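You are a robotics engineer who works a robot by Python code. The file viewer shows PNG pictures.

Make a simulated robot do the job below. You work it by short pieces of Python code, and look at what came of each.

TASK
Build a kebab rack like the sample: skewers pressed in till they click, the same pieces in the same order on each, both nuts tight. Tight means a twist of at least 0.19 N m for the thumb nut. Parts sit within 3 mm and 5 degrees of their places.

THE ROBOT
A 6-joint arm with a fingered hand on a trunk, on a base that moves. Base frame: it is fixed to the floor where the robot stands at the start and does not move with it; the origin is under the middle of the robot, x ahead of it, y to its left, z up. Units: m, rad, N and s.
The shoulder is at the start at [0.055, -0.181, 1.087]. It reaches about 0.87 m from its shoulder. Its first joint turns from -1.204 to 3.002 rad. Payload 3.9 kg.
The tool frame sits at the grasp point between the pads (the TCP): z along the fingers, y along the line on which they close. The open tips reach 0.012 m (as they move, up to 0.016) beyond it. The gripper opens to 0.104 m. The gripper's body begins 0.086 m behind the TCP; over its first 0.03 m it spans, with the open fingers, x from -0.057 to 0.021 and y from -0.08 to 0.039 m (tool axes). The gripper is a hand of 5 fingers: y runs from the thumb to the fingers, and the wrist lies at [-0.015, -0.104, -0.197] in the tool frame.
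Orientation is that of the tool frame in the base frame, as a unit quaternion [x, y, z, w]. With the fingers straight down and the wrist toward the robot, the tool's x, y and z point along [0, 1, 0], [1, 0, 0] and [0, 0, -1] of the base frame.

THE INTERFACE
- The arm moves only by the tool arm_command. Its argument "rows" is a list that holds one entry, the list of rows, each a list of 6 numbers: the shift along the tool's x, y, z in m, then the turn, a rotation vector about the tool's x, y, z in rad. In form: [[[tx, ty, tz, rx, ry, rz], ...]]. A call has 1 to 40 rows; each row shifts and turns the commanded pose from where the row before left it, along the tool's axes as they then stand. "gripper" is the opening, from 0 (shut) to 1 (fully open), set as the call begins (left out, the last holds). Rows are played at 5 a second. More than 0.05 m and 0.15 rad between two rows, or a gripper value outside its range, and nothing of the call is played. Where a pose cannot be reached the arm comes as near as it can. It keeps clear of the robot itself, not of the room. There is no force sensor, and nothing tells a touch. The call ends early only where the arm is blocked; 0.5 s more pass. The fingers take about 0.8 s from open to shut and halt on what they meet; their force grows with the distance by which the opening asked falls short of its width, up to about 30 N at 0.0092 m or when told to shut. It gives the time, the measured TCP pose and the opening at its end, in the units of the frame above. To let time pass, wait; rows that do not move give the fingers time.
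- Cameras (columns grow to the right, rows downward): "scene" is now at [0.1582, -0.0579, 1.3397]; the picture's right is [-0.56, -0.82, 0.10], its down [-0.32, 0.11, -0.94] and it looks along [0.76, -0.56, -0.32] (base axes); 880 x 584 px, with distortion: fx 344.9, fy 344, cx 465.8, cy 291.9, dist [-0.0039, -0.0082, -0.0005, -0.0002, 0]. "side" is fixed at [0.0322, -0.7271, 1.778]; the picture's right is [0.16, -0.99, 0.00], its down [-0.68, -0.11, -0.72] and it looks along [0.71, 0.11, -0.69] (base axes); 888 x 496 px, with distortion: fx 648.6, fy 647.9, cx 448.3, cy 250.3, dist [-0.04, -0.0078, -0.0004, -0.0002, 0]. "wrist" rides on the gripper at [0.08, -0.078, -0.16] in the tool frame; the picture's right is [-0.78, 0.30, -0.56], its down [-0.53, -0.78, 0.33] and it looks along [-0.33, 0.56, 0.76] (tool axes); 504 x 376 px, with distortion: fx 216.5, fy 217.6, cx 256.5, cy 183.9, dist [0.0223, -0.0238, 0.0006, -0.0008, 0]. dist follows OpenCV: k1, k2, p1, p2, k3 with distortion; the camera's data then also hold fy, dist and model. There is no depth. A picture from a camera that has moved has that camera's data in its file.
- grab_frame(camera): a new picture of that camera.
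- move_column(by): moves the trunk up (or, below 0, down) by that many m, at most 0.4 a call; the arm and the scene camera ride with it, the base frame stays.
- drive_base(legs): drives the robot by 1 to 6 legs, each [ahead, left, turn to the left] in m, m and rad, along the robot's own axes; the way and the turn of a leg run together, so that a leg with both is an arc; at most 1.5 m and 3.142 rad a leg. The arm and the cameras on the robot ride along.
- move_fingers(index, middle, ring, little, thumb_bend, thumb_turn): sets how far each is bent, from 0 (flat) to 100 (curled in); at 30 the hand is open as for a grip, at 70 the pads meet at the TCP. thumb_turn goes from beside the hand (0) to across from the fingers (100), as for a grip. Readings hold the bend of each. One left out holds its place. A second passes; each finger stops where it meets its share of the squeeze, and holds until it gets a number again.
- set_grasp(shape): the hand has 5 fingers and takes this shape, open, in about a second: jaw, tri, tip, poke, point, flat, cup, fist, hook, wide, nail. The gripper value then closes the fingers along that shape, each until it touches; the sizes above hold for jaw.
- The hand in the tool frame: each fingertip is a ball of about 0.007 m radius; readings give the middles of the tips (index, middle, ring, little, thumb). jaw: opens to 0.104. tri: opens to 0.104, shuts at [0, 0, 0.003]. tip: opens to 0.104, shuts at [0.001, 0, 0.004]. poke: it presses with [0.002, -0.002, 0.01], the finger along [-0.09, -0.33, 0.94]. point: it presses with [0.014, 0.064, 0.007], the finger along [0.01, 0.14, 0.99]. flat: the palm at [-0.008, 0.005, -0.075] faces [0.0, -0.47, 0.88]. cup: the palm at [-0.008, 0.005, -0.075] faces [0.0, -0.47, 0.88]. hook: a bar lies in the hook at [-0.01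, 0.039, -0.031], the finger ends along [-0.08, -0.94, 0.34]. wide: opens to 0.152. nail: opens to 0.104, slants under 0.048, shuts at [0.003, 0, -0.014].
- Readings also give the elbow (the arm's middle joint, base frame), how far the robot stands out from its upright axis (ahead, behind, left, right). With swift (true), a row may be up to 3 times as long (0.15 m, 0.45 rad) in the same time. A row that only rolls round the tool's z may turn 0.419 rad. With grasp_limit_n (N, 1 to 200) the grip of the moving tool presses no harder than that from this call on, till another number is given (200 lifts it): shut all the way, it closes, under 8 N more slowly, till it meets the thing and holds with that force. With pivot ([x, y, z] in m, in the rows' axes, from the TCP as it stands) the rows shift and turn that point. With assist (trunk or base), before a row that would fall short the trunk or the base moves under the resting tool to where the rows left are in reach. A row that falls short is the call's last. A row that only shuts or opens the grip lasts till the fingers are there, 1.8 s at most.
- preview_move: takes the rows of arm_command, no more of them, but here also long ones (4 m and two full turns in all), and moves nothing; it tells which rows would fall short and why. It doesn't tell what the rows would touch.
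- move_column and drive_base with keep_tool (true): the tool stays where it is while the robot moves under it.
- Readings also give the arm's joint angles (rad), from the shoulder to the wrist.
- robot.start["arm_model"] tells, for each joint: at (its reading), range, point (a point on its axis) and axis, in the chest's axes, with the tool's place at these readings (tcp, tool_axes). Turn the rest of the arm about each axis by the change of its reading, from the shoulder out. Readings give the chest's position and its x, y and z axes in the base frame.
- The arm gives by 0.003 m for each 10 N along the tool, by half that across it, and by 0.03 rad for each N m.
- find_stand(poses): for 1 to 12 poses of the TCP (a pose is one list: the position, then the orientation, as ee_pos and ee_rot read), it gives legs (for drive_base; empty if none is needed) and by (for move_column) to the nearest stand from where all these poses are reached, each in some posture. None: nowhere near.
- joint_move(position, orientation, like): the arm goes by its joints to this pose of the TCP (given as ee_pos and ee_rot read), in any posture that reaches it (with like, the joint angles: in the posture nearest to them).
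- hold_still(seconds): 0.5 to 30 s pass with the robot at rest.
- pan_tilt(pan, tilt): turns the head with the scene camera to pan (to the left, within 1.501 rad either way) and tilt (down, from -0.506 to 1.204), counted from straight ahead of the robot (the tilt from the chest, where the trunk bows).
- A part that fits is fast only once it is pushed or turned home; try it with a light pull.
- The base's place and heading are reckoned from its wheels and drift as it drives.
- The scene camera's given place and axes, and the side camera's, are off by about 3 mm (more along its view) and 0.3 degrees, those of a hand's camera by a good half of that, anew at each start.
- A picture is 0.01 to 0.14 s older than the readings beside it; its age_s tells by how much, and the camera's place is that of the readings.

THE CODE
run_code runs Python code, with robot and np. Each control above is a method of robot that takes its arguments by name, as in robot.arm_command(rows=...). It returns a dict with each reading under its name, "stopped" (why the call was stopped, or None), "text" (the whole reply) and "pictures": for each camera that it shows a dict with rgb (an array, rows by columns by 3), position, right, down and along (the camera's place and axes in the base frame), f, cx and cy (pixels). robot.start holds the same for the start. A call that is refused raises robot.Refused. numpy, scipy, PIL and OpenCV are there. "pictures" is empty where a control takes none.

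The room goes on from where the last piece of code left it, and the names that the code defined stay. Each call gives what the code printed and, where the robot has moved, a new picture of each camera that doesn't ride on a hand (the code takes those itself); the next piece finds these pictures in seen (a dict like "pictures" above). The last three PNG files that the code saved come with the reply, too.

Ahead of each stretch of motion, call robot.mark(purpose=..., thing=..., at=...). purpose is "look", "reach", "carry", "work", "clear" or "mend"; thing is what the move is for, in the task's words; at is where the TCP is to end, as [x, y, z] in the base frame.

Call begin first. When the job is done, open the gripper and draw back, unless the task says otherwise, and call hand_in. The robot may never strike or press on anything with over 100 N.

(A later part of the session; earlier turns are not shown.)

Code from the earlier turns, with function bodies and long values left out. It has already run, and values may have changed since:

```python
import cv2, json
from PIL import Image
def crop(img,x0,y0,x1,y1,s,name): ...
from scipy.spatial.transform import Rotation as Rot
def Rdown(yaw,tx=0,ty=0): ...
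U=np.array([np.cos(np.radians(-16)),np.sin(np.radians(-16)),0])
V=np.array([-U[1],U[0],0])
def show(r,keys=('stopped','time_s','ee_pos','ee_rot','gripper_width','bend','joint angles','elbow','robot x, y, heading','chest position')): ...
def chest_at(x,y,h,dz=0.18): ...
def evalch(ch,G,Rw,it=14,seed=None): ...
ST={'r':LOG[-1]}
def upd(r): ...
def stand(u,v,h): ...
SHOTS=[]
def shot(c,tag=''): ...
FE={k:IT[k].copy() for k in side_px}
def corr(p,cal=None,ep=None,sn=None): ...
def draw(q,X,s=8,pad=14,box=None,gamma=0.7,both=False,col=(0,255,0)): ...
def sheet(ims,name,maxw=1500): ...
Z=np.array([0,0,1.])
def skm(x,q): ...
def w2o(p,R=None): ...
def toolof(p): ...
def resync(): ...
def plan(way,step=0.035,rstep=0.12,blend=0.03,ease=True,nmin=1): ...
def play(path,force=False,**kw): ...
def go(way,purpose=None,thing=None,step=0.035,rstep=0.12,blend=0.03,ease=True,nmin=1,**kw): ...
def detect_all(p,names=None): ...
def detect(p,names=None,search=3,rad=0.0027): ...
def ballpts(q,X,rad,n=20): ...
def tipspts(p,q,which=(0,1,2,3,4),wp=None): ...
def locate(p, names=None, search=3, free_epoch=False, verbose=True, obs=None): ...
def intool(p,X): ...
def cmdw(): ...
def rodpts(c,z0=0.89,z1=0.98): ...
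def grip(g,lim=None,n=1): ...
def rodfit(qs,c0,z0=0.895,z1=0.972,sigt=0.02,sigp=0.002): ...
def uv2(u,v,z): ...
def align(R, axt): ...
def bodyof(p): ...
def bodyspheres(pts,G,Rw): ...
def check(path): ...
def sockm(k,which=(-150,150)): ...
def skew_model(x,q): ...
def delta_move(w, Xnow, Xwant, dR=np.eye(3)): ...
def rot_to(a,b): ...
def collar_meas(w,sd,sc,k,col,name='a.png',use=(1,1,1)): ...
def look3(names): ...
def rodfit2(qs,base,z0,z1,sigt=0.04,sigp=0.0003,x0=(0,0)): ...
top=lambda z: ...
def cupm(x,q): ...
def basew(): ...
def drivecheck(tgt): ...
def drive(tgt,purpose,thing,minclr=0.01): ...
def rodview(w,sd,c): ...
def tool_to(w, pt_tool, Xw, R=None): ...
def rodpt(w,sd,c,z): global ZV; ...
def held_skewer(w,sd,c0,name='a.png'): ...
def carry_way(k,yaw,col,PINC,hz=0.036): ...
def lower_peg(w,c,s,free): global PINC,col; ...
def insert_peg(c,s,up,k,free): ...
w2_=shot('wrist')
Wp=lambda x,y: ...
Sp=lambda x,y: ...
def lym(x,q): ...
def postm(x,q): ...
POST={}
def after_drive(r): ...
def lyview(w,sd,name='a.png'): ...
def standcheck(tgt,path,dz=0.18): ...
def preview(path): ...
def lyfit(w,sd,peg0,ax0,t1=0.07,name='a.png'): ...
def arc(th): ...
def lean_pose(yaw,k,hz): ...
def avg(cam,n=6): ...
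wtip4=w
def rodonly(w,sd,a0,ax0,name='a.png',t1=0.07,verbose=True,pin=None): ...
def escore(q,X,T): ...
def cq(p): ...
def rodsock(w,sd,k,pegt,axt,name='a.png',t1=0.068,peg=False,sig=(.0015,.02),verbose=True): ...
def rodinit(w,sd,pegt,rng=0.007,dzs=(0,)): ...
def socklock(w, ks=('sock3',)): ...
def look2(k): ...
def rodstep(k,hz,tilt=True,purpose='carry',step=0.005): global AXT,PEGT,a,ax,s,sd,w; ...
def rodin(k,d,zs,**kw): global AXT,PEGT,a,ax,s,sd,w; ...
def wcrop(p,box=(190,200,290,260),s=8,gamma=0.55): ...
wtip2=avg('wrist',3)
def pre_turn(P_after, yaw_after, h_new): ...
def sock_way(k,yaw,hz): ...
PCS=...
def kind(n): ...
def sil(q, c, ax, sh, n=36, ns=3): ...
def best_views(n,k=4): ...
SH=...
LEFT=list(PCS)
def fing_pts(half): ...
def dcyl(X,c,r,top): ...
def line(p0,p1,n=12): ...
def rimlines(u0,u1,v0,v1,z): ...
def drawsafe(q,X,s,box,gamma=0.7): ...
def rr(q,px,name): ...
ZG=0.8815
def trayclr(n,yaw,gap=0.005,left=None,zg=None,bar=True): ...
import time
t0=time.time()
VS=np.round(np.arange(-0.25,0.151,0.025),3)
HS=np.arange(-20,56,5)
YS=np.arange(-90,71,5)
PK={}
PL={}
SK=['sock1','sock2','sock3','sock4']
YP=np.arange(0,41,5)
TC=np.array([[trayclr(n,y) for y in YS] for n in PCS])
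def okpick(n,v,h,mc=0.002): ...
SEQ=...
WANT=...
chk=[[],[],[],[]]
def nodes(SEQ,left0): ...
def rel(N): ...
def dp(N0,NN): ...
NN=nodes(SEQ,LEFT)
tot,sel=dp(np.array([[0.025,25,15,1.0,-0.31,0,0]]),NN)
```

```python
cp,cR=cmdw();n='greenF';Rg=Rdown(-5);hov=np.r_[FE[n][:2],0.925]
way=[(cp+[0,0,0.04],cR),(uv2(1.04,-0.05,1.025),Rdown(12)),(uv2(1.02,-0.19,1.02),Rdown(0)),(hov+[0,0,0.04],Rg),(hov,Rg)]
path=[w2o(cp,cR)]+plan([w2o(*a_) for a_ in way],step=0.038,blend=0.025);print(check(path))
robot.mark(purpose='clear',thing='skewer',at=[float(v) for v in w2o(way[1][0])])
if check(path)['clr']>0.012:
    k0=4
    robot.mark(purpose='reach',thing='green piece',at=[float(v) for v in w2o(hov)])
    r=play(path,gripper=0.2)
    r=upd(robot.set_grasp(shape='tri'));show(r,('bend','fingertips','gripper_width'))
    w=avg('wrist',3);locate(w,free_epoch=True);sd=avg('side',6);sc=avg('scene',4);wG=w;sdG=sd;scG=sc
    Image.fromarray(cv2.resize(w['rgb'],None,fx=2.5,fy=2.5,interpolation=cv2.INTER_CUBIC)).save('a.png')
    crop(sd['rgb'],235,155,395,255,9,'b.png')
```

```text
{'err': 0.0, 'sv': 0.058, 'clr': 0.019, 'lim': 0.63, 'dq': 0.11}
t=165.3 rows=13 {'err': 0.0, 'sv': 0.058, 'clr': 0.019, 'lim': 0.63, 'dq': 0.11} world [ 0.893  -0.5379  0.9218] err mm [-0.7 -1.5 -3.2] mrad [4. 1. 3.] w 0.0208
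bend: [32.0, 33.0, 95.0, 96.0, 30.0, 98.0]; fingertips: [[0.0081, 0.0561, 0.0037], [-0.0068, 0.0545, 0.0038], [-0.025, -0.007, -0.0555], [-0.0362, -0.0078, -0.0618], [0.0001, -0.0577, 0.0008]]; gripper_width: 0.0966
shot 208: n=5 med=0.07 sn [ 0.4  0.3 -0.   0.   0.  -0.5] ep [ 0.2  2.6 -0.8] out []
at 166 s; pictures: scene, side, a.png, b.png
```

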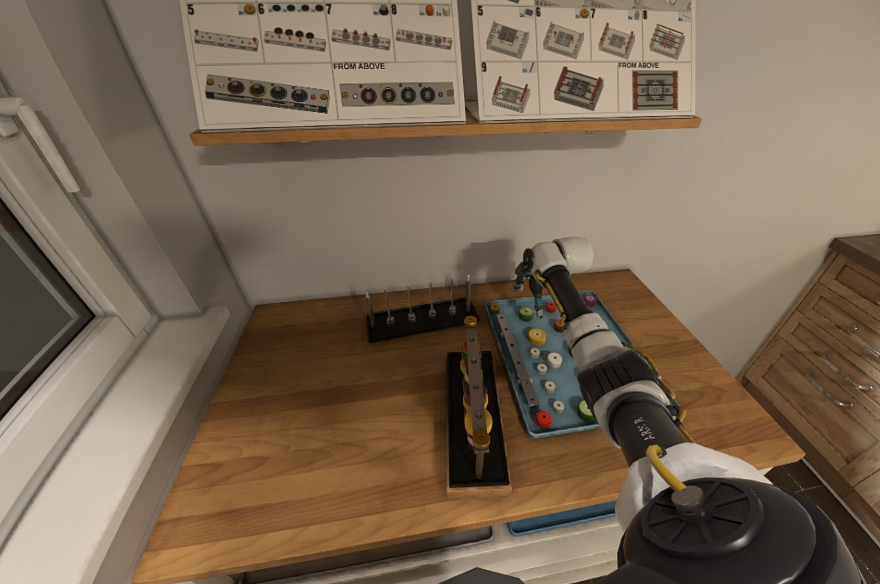

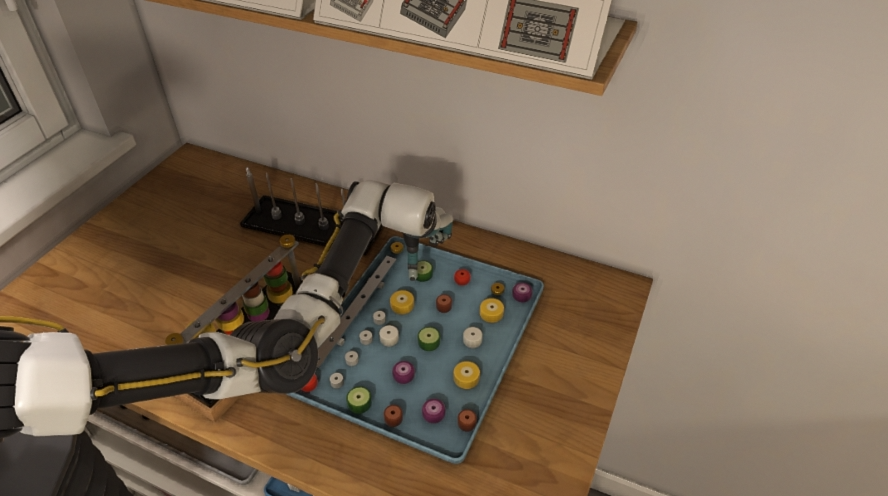

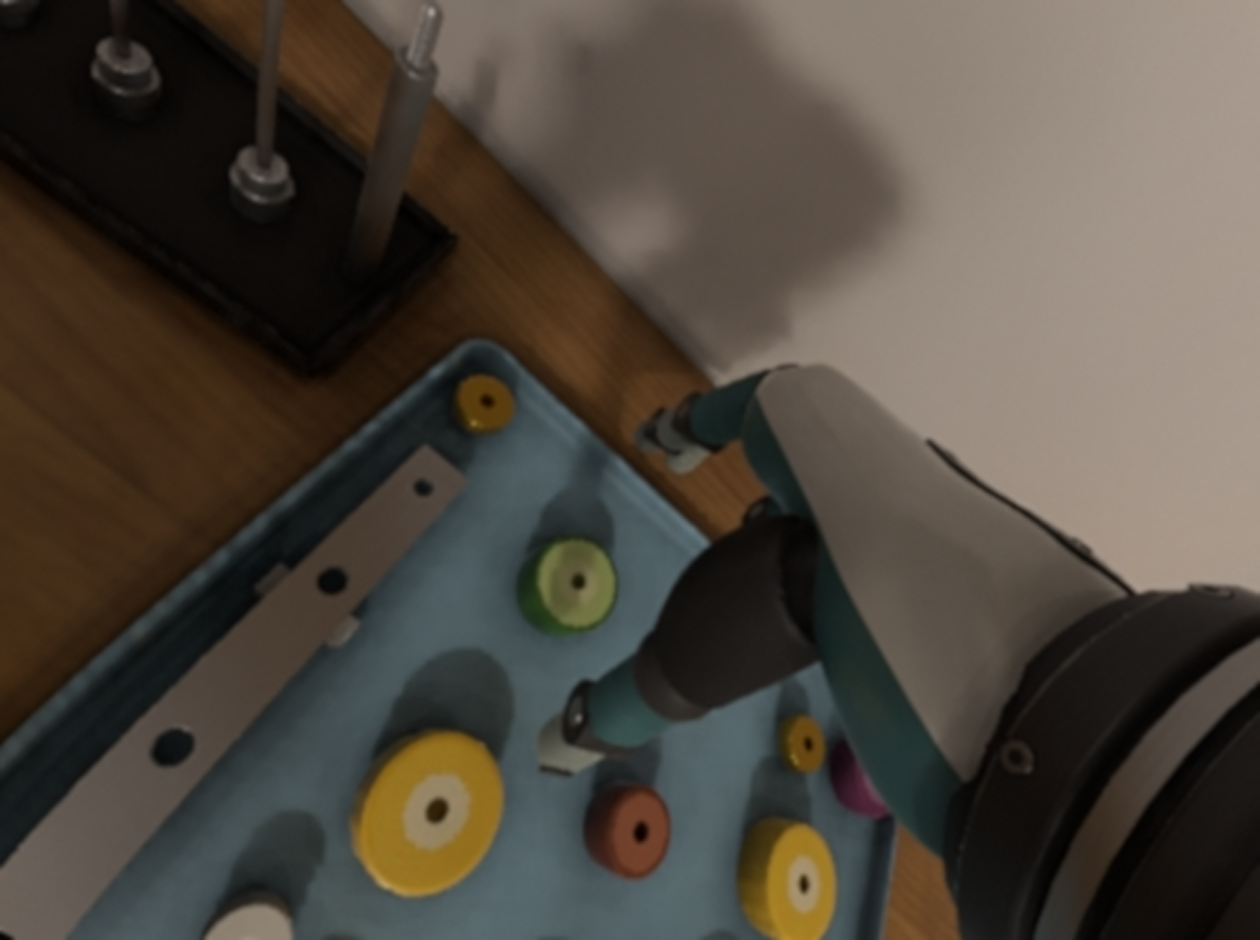

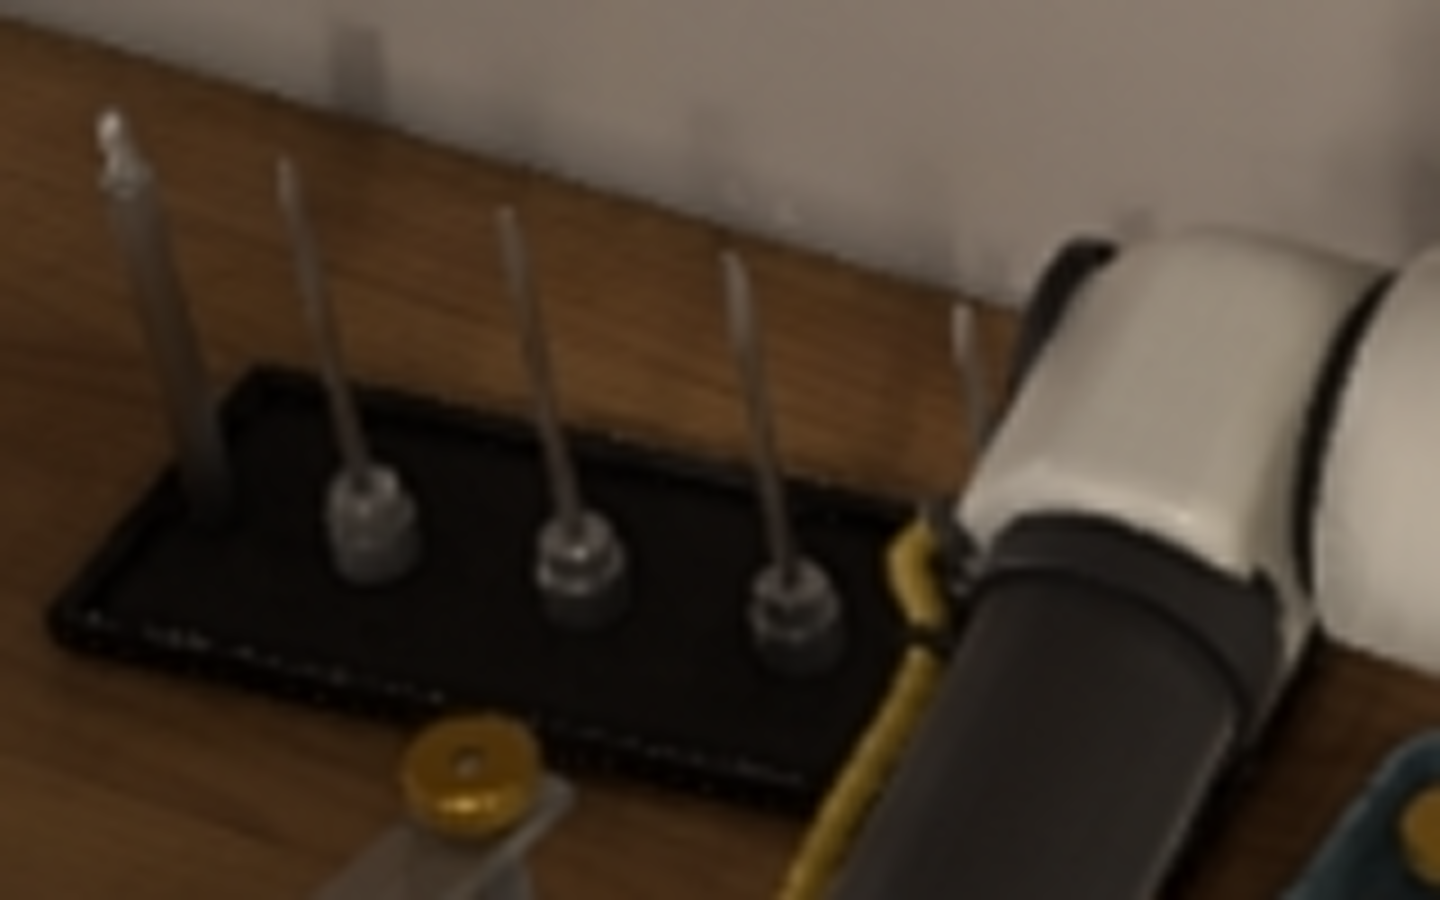

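```python
w3=[p for p in SHOTS if p['cam']=='wrist' and 154<p['read']['time_s']<155.5][0]
w2_=[p for p in SHOTS if p['cam']=='wrist' and 132<p['read']['time_s']<132.5][0]
x=socklock(wtip2,[('sock3',(-180,170))]+[(k,(-70,70)) for k in('sock1','sock2','sock4')]);x=socklock(wtip2,[('sock3',(-180,170))]+[(k,(-70,70)) for k in('sock1','sock2','sock4')])
def rackpts(ks,posts=('L','R')):
    X=[np.r_[FE[SK[k]][:2],z] for k in ks for z in np.linspace(0.888,0.982,6)]
    X+=[np.r_[POST[p][:2],z] for p in posts for z in (0.976,0.988)]
    return np.array(X)
sheet([draw(corr(wtip2),rackpts((0,1,3)),4,8),draw(corr(wtip4),rackpts((0,3),'R'),4,8)],'a.png',1500)
sheet([draw(corr(w3),rackpts((0,1,3)),4,8),draw(corr(w2_),rackpts((0,3)),4,8)],'b.png',1900)
sheet([draw(corr(sdG),rackpts((0,1,2,3)),10,8),draw(corr(scG),rackpts((0,1,2,3)),11,8)],'c.png',1500)
```

```text
Traceback (most recent call last):
  File "code142", line 1, in <module>
    w3=[p for p in SHOTS if p['cam']=='wrist' and 154<p['read']['time_s']<155.5][0]
                                                      ~^^^^^^^^
KeyError: 'read'
at 166 s; pictures: none, as the robot has not moved
```

```python
def byt(c,t0,t1): return [p for p in SHOTS if p['cam']==c and 'read' in p and t0<p['read']['time_s']<t1]
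w3=byt('wrist',154,155.5)[0];w2_=byt('wrist',132,132.5)[0]
for i in range(2): x=socklock(wtip2,[('sock3',(-180,170))]+[(k,(-70,70)) for k in('sock1','sock2','sock4')])
def rackpts(ks,posts=('L','R')):
    X=[np.r_[FE[SK[k]][:2],z] for k in ks for z in np.linspace(0.888,0.982,6)]
    X+=[np.r_[POST[p][:2],z] for p in posts for z in (0.976,0.988)]
    return np.array(X)
sheet([draw(corr(wtip2),rackpts((0,1,3)),5,8),draw(corr(wtip4),rackpts((0,3),'R'),5,8)],'a.png',1500)
sheet([draw(corr(w3),rackpts((0,1,3)),4,8),draw(corr(w2_),rackpts((0,3)),4,8)],'b.png',1950)
sheet([draw(corr(sdG),rackpts((0,1,2,3)),10,8),draw(corr(scG),rackpts((0,1,2,3)),11,8)],'c.png',1500)
```

```text
at 166 s; pictures: a.png, b.png, c.png
```

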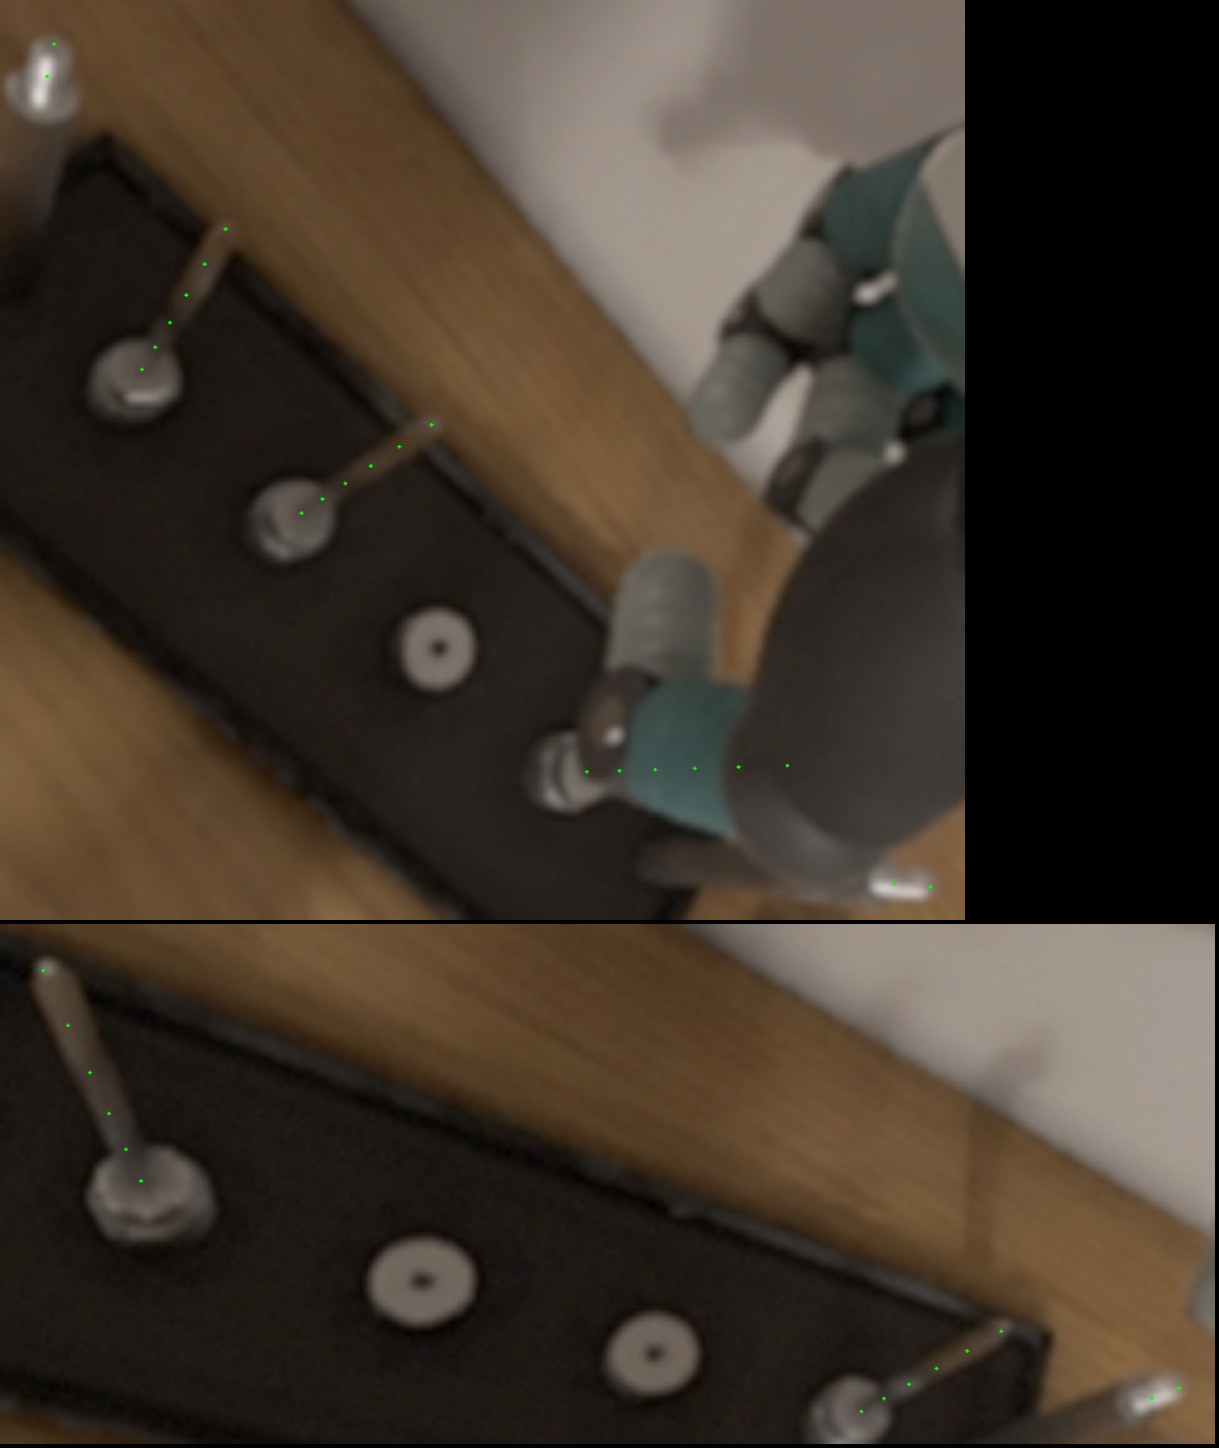

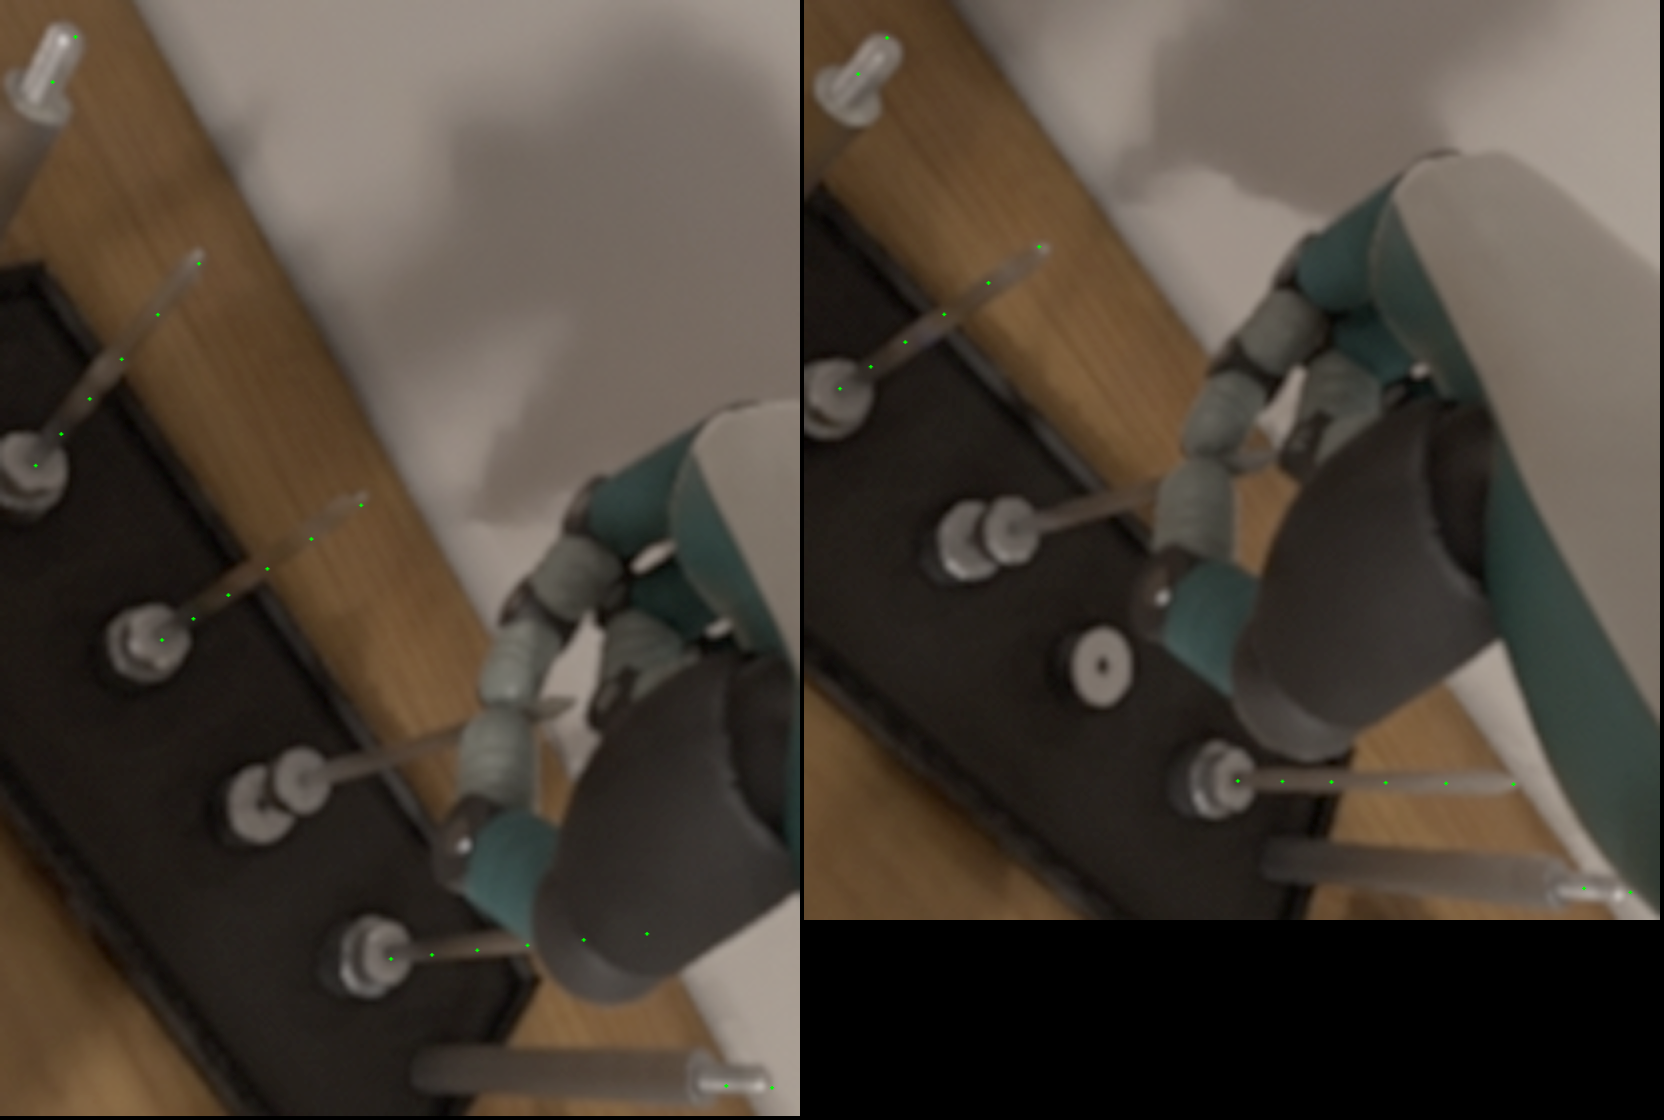

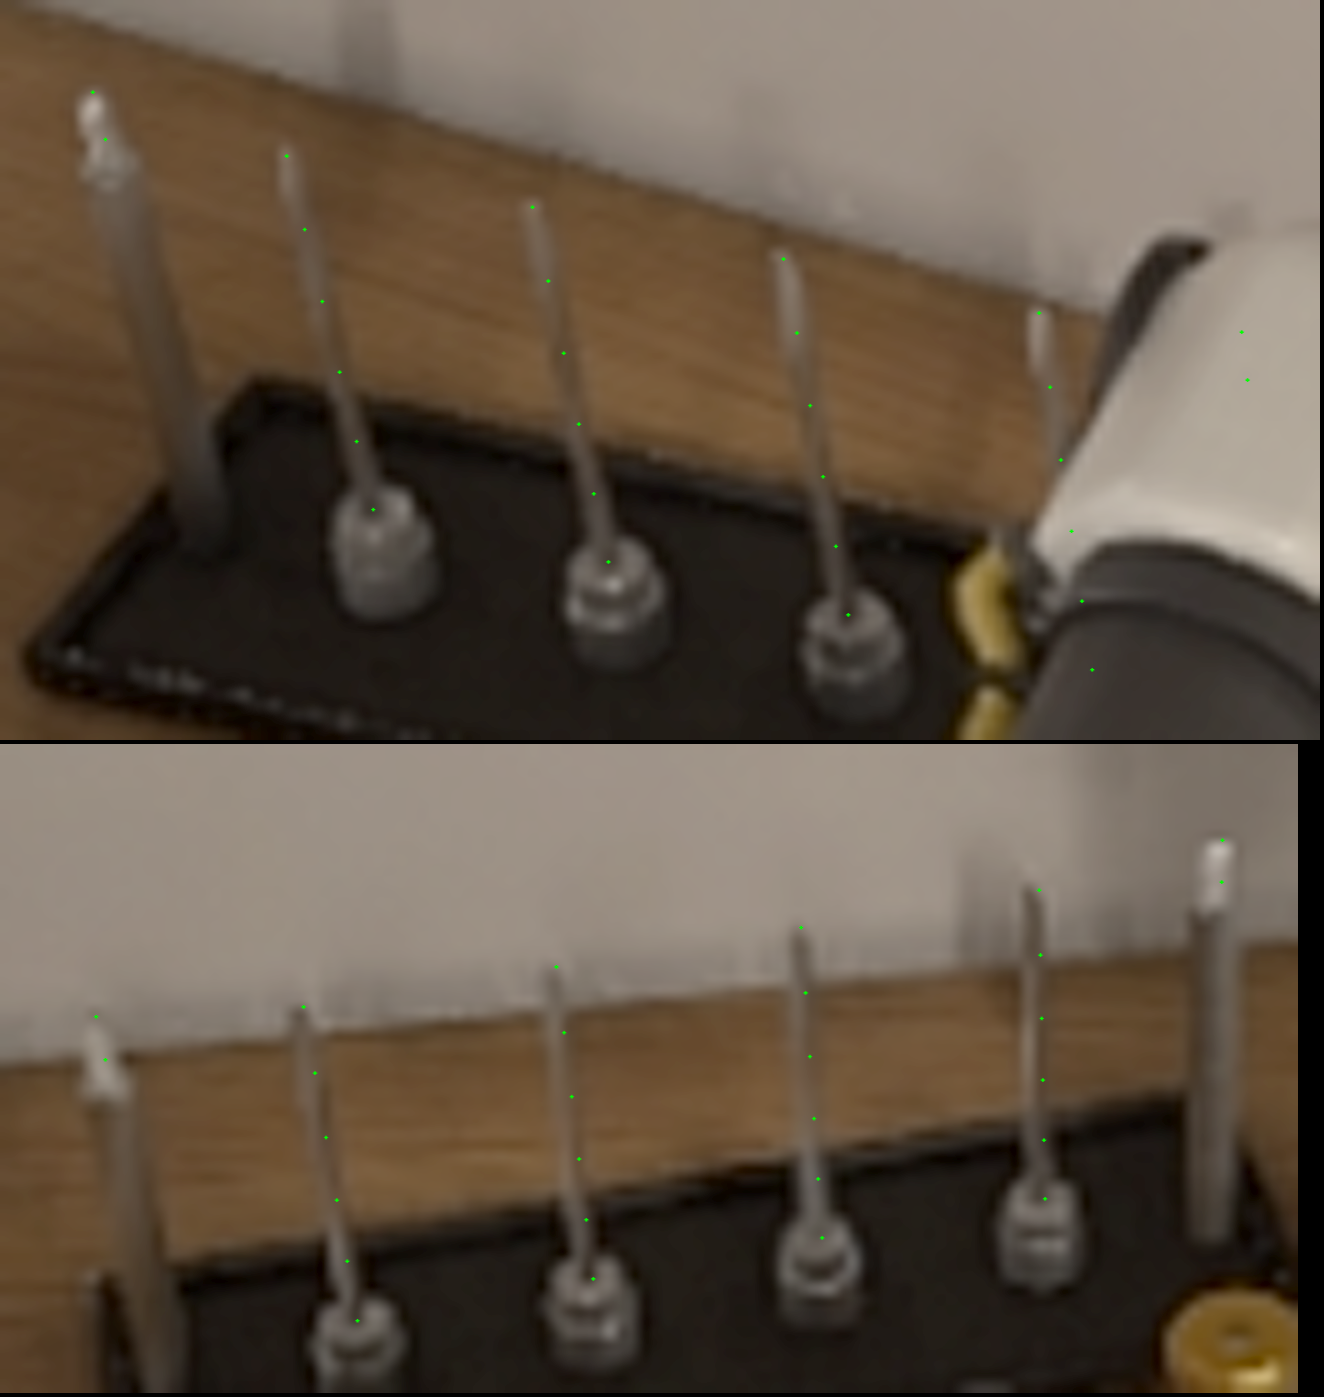

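```python
TIPZ=0.983
def gopen(n,gap): return min(1,(2*SH[kind(n)][0]+2*gap)/0.104)
PC0=np.array([0.0003,0.0005,0.006])   # piece centre in the tool frame for a pick
n='greenF';cen=FE[n]-[0,0,0.0097]
path=plan([w2o(cen-Rg@PC0+[0,0,0.001],Rg)],step=0.016);robot.mark(purpose='reach',thing='green piece',at=[float(v) for v in path[-1][0]])
r=play(path,gripper=gopen(n,0.006),grasp_limit_n=8);show(r,('bend','fingertips','gripper_width'))
w=shot('wrist');locate(w);sd=shot('side');print('piece in tool',intool(w,cen)*1e3)
def pview(w,sd,c,ax,kd,name='a.png',tips=(0,1,4)):
    ims=[]
    for p,s_ in((w,7),(sd,9)):
        q=corr(p);ims.append(draw(q,np.vstack([sil(q,c,ax,SH[kd])[0],[c+ax*0.0097],tipspts(w,q,tips)]),s_,8,both=True,gamma=0.6))
    sheet(ims,name,1900)
pview(w,sd,cen,Z,'green')
```

```text
t=167.8 rows=5 {'err': 0.0, 'sv': 0.051, 'clr': 0.037, 'lim': 0.86, 'dq': 0.04} world [ 0.8926 -0.537   0.882 ] err mm [-0.6 -0.4 -0.5] mrad [4. 1. 3.] w 0.0482
bend: [51.0, 52.0, 95.0, 96.0, 51.0, 100.0]; fingertips: [[0.0093, 0.0311, 0.0037], [-0.0092, 0.0312, 0.0041], [-0.025, -0.007, -0.0555], [-0.0362, -0.0078, -0.0618], [0.0, -0.0315, 0.0031]]; gripper_width: 0.0482
shot 211: n=3 med=0.38 sn [-2.4  1.2  0.7 -0.3 -1.   0.2] ep [ 0.2  2.6 -0.8] out ['greenF']
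piece in tool [ 2.1711 -0.1838  6.0396]
at 168 s; pictures: scene, side, a.png
```

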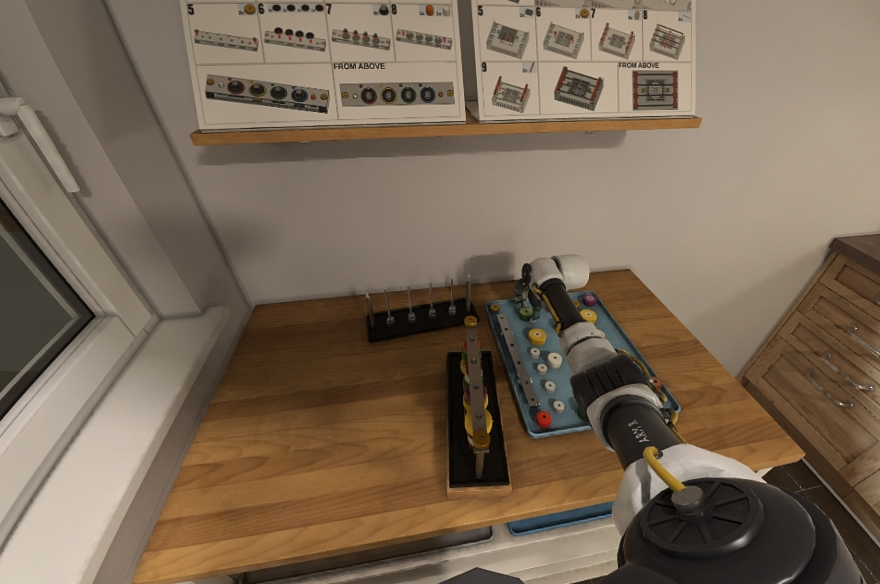

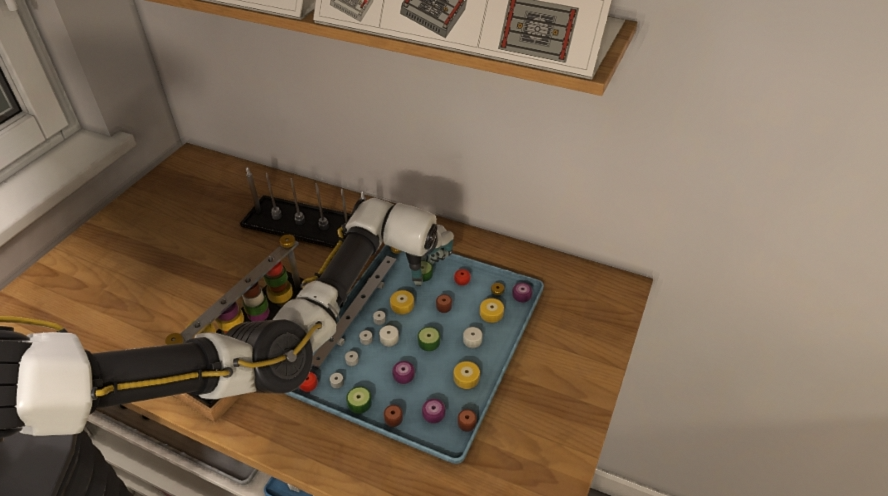

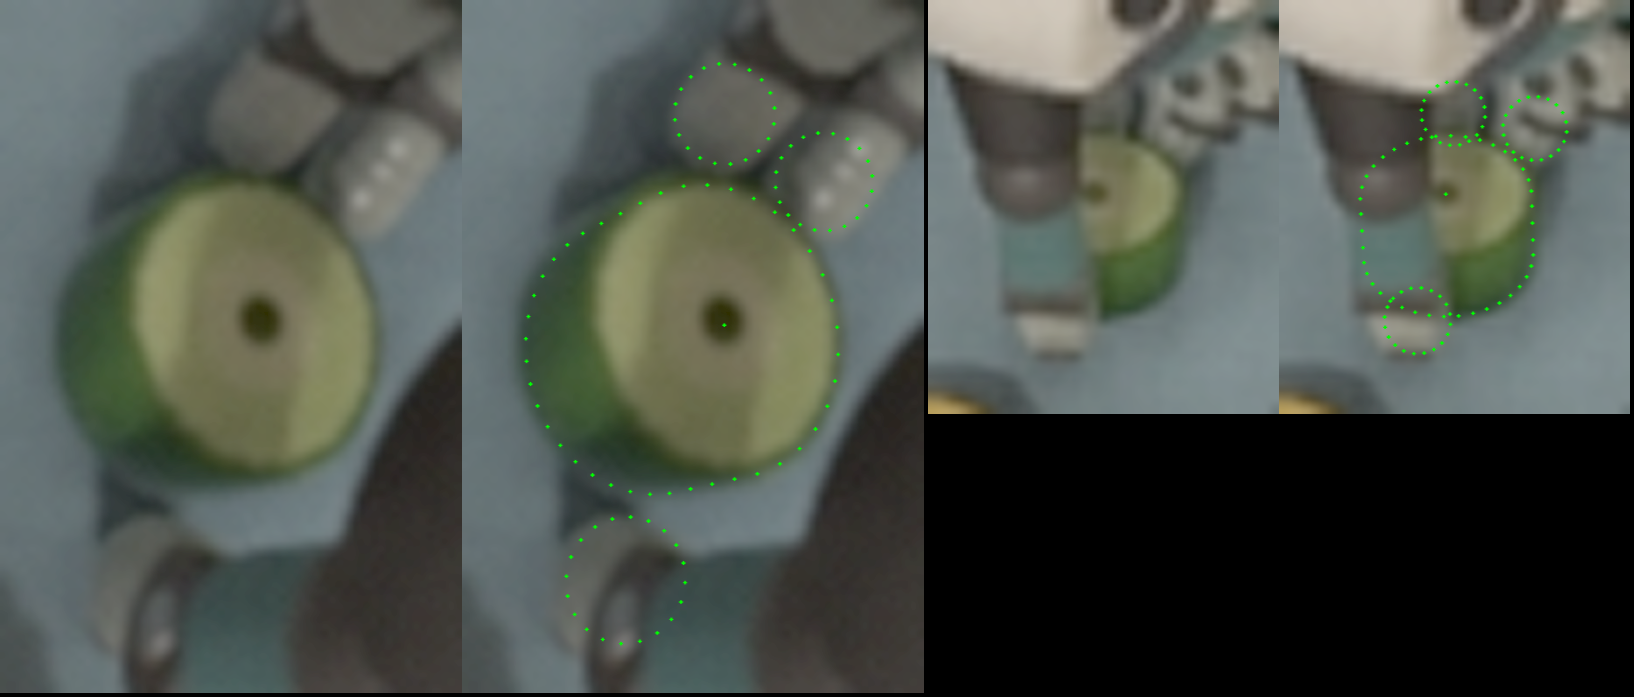

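```python
SH['green'][0]=0.0188
def rest(n):
    FE_OLD[n]=FE.pop(n);LEFT.remove(n)
FE_OLD={}
def hover_pose(k,yaw,pc,axt=np.array([0,0,-1.]),hz=0.018):
    R=align(Rdown(yaw),-axt);return np.r_[FE[SK[k]][:2],TIPZ+hz+0.0097]-R@pc,R
def pre_pose(P,R,tg):
    # the pose which the base move to tg carries to (P,R)
    b=basew();Rz=Rot.from_rotvec([0,0,b[2]-tg[2]]).as_matrix();return Rz@(np.array(P)-np.r_[tg[:2],0])+np.r_[b[:2],0],Rz@R
def tgt(v,h):
    b=basew();bv=np.r_[b[:2],0]@V
    return stand(0.256,bv if abs(bv-v)<0.008 else v,h)
def lift_path(way,zs=(0.004,0.014),step=0.038,blend=0.025,rstep=0.125):
    cp,cR=cmdw();path=[w2o(cp+[0,0,z],cR) for z in zs];sv_=ST['cmd'];ST['cmd']=path[-1]
    try: path+=plan([w2o(*a_) for a_ in way],step=step,blend=blend,rstep=rstep)
    finally: ST['cmd']=sv_
    return path
r=grip(0,8);wg=shot('wrist');locate(wg,[k for k in FE if k!=n]);rest(n)
PCZ=intool(wg,cen)[2];print(PCZ)
tg=tgt(0.025,30);P,R=hover_pose(1,15,np.array([0.0005,0.001,PCZ]));P1,R1=pre_pose(P,R,tg)
cp,cR=cmdw();way=[(cp+[0,0,0.06],cR),(uv2(1.01,-0.2,1.017),Rdown(0)),(P1,R1)]
path=lift_path(way);print(check(path))
robot.mark(purpose='carry',thing='green piece',at=[float(v) for v in w2o(P)])
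if check(path)['clr']>0.012 and r['gripper_width']>0.025:
    r=play(path);show(r,('fingertips',))
    sc=drive(tg,'carry','green piece')
w=avg('wrist',3);sd=avg('side',3);tp,tR=toolof(w);c=tp+tR@np.array([0.0005,0.001,PCZ])
pview(w,sd,c,Z,'green')
Image.fromarray(draw(corr(w),rackpts((0,1,2,3)),3,box=(60,80,400,376))).save('b.png')
```

```text
t 168.9 w 0.0321 [57.0, 58.0, 96.0, 98.0, 58.0, 100.0] [[0.0093, 0.0241, 0.0047], [-0.0095, 0.0222, 0.004], [-0.0251, -0.0072, -0.0578], [-0.0361, -0.0079, -0.0639], [0.0005, -0.0246, 0.0034]]
shot 213: n=4 med=0.27 sn [-2.2  0.9  0.4 -0.1 -0.7  0.4] ep [ 0.2  2.6 -0.8] out []
0.0065771518446993285
{'err': 0.0, 'sv': 0.052, 'clr': 0.041, 'lim': 0.61, 'dq': 0.08}
t=171.9 rows=12 {'err': 0.0, 'sv': 0.052, 'clr': 0.041, 'lim': 0.61, 'dq': 0.08} world [ 0.9855 -0.3134  1.0158] err mm [-0.8 -1.4 -1.5] mrad [-3. -3. -2.] w 0.0321
fingertips: [[0.0093, 0.0241, 0.0047], [-0.0095, 0.0222, 0.004], [-0.0253, -0.005, -0.0655], [-0.0366, -0.0058, -0.07], [0.0005, -0.0246, 0.0034]]
shot 214: n=17 med=0.17 sn [-0.5 -0.3 -0.   0.   0.   0.2] ep [-1.3  1.6 -0.9] out ['cup3']
t=173.2 drive [-0.     0.     0.082] clr 0.05 base u,v,h 0.2559 0.0268 30.04 tcp [ 1.0041 -0.2544  1.0156]
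at 173 s; pictures: scene, side, a.png, b.png
```

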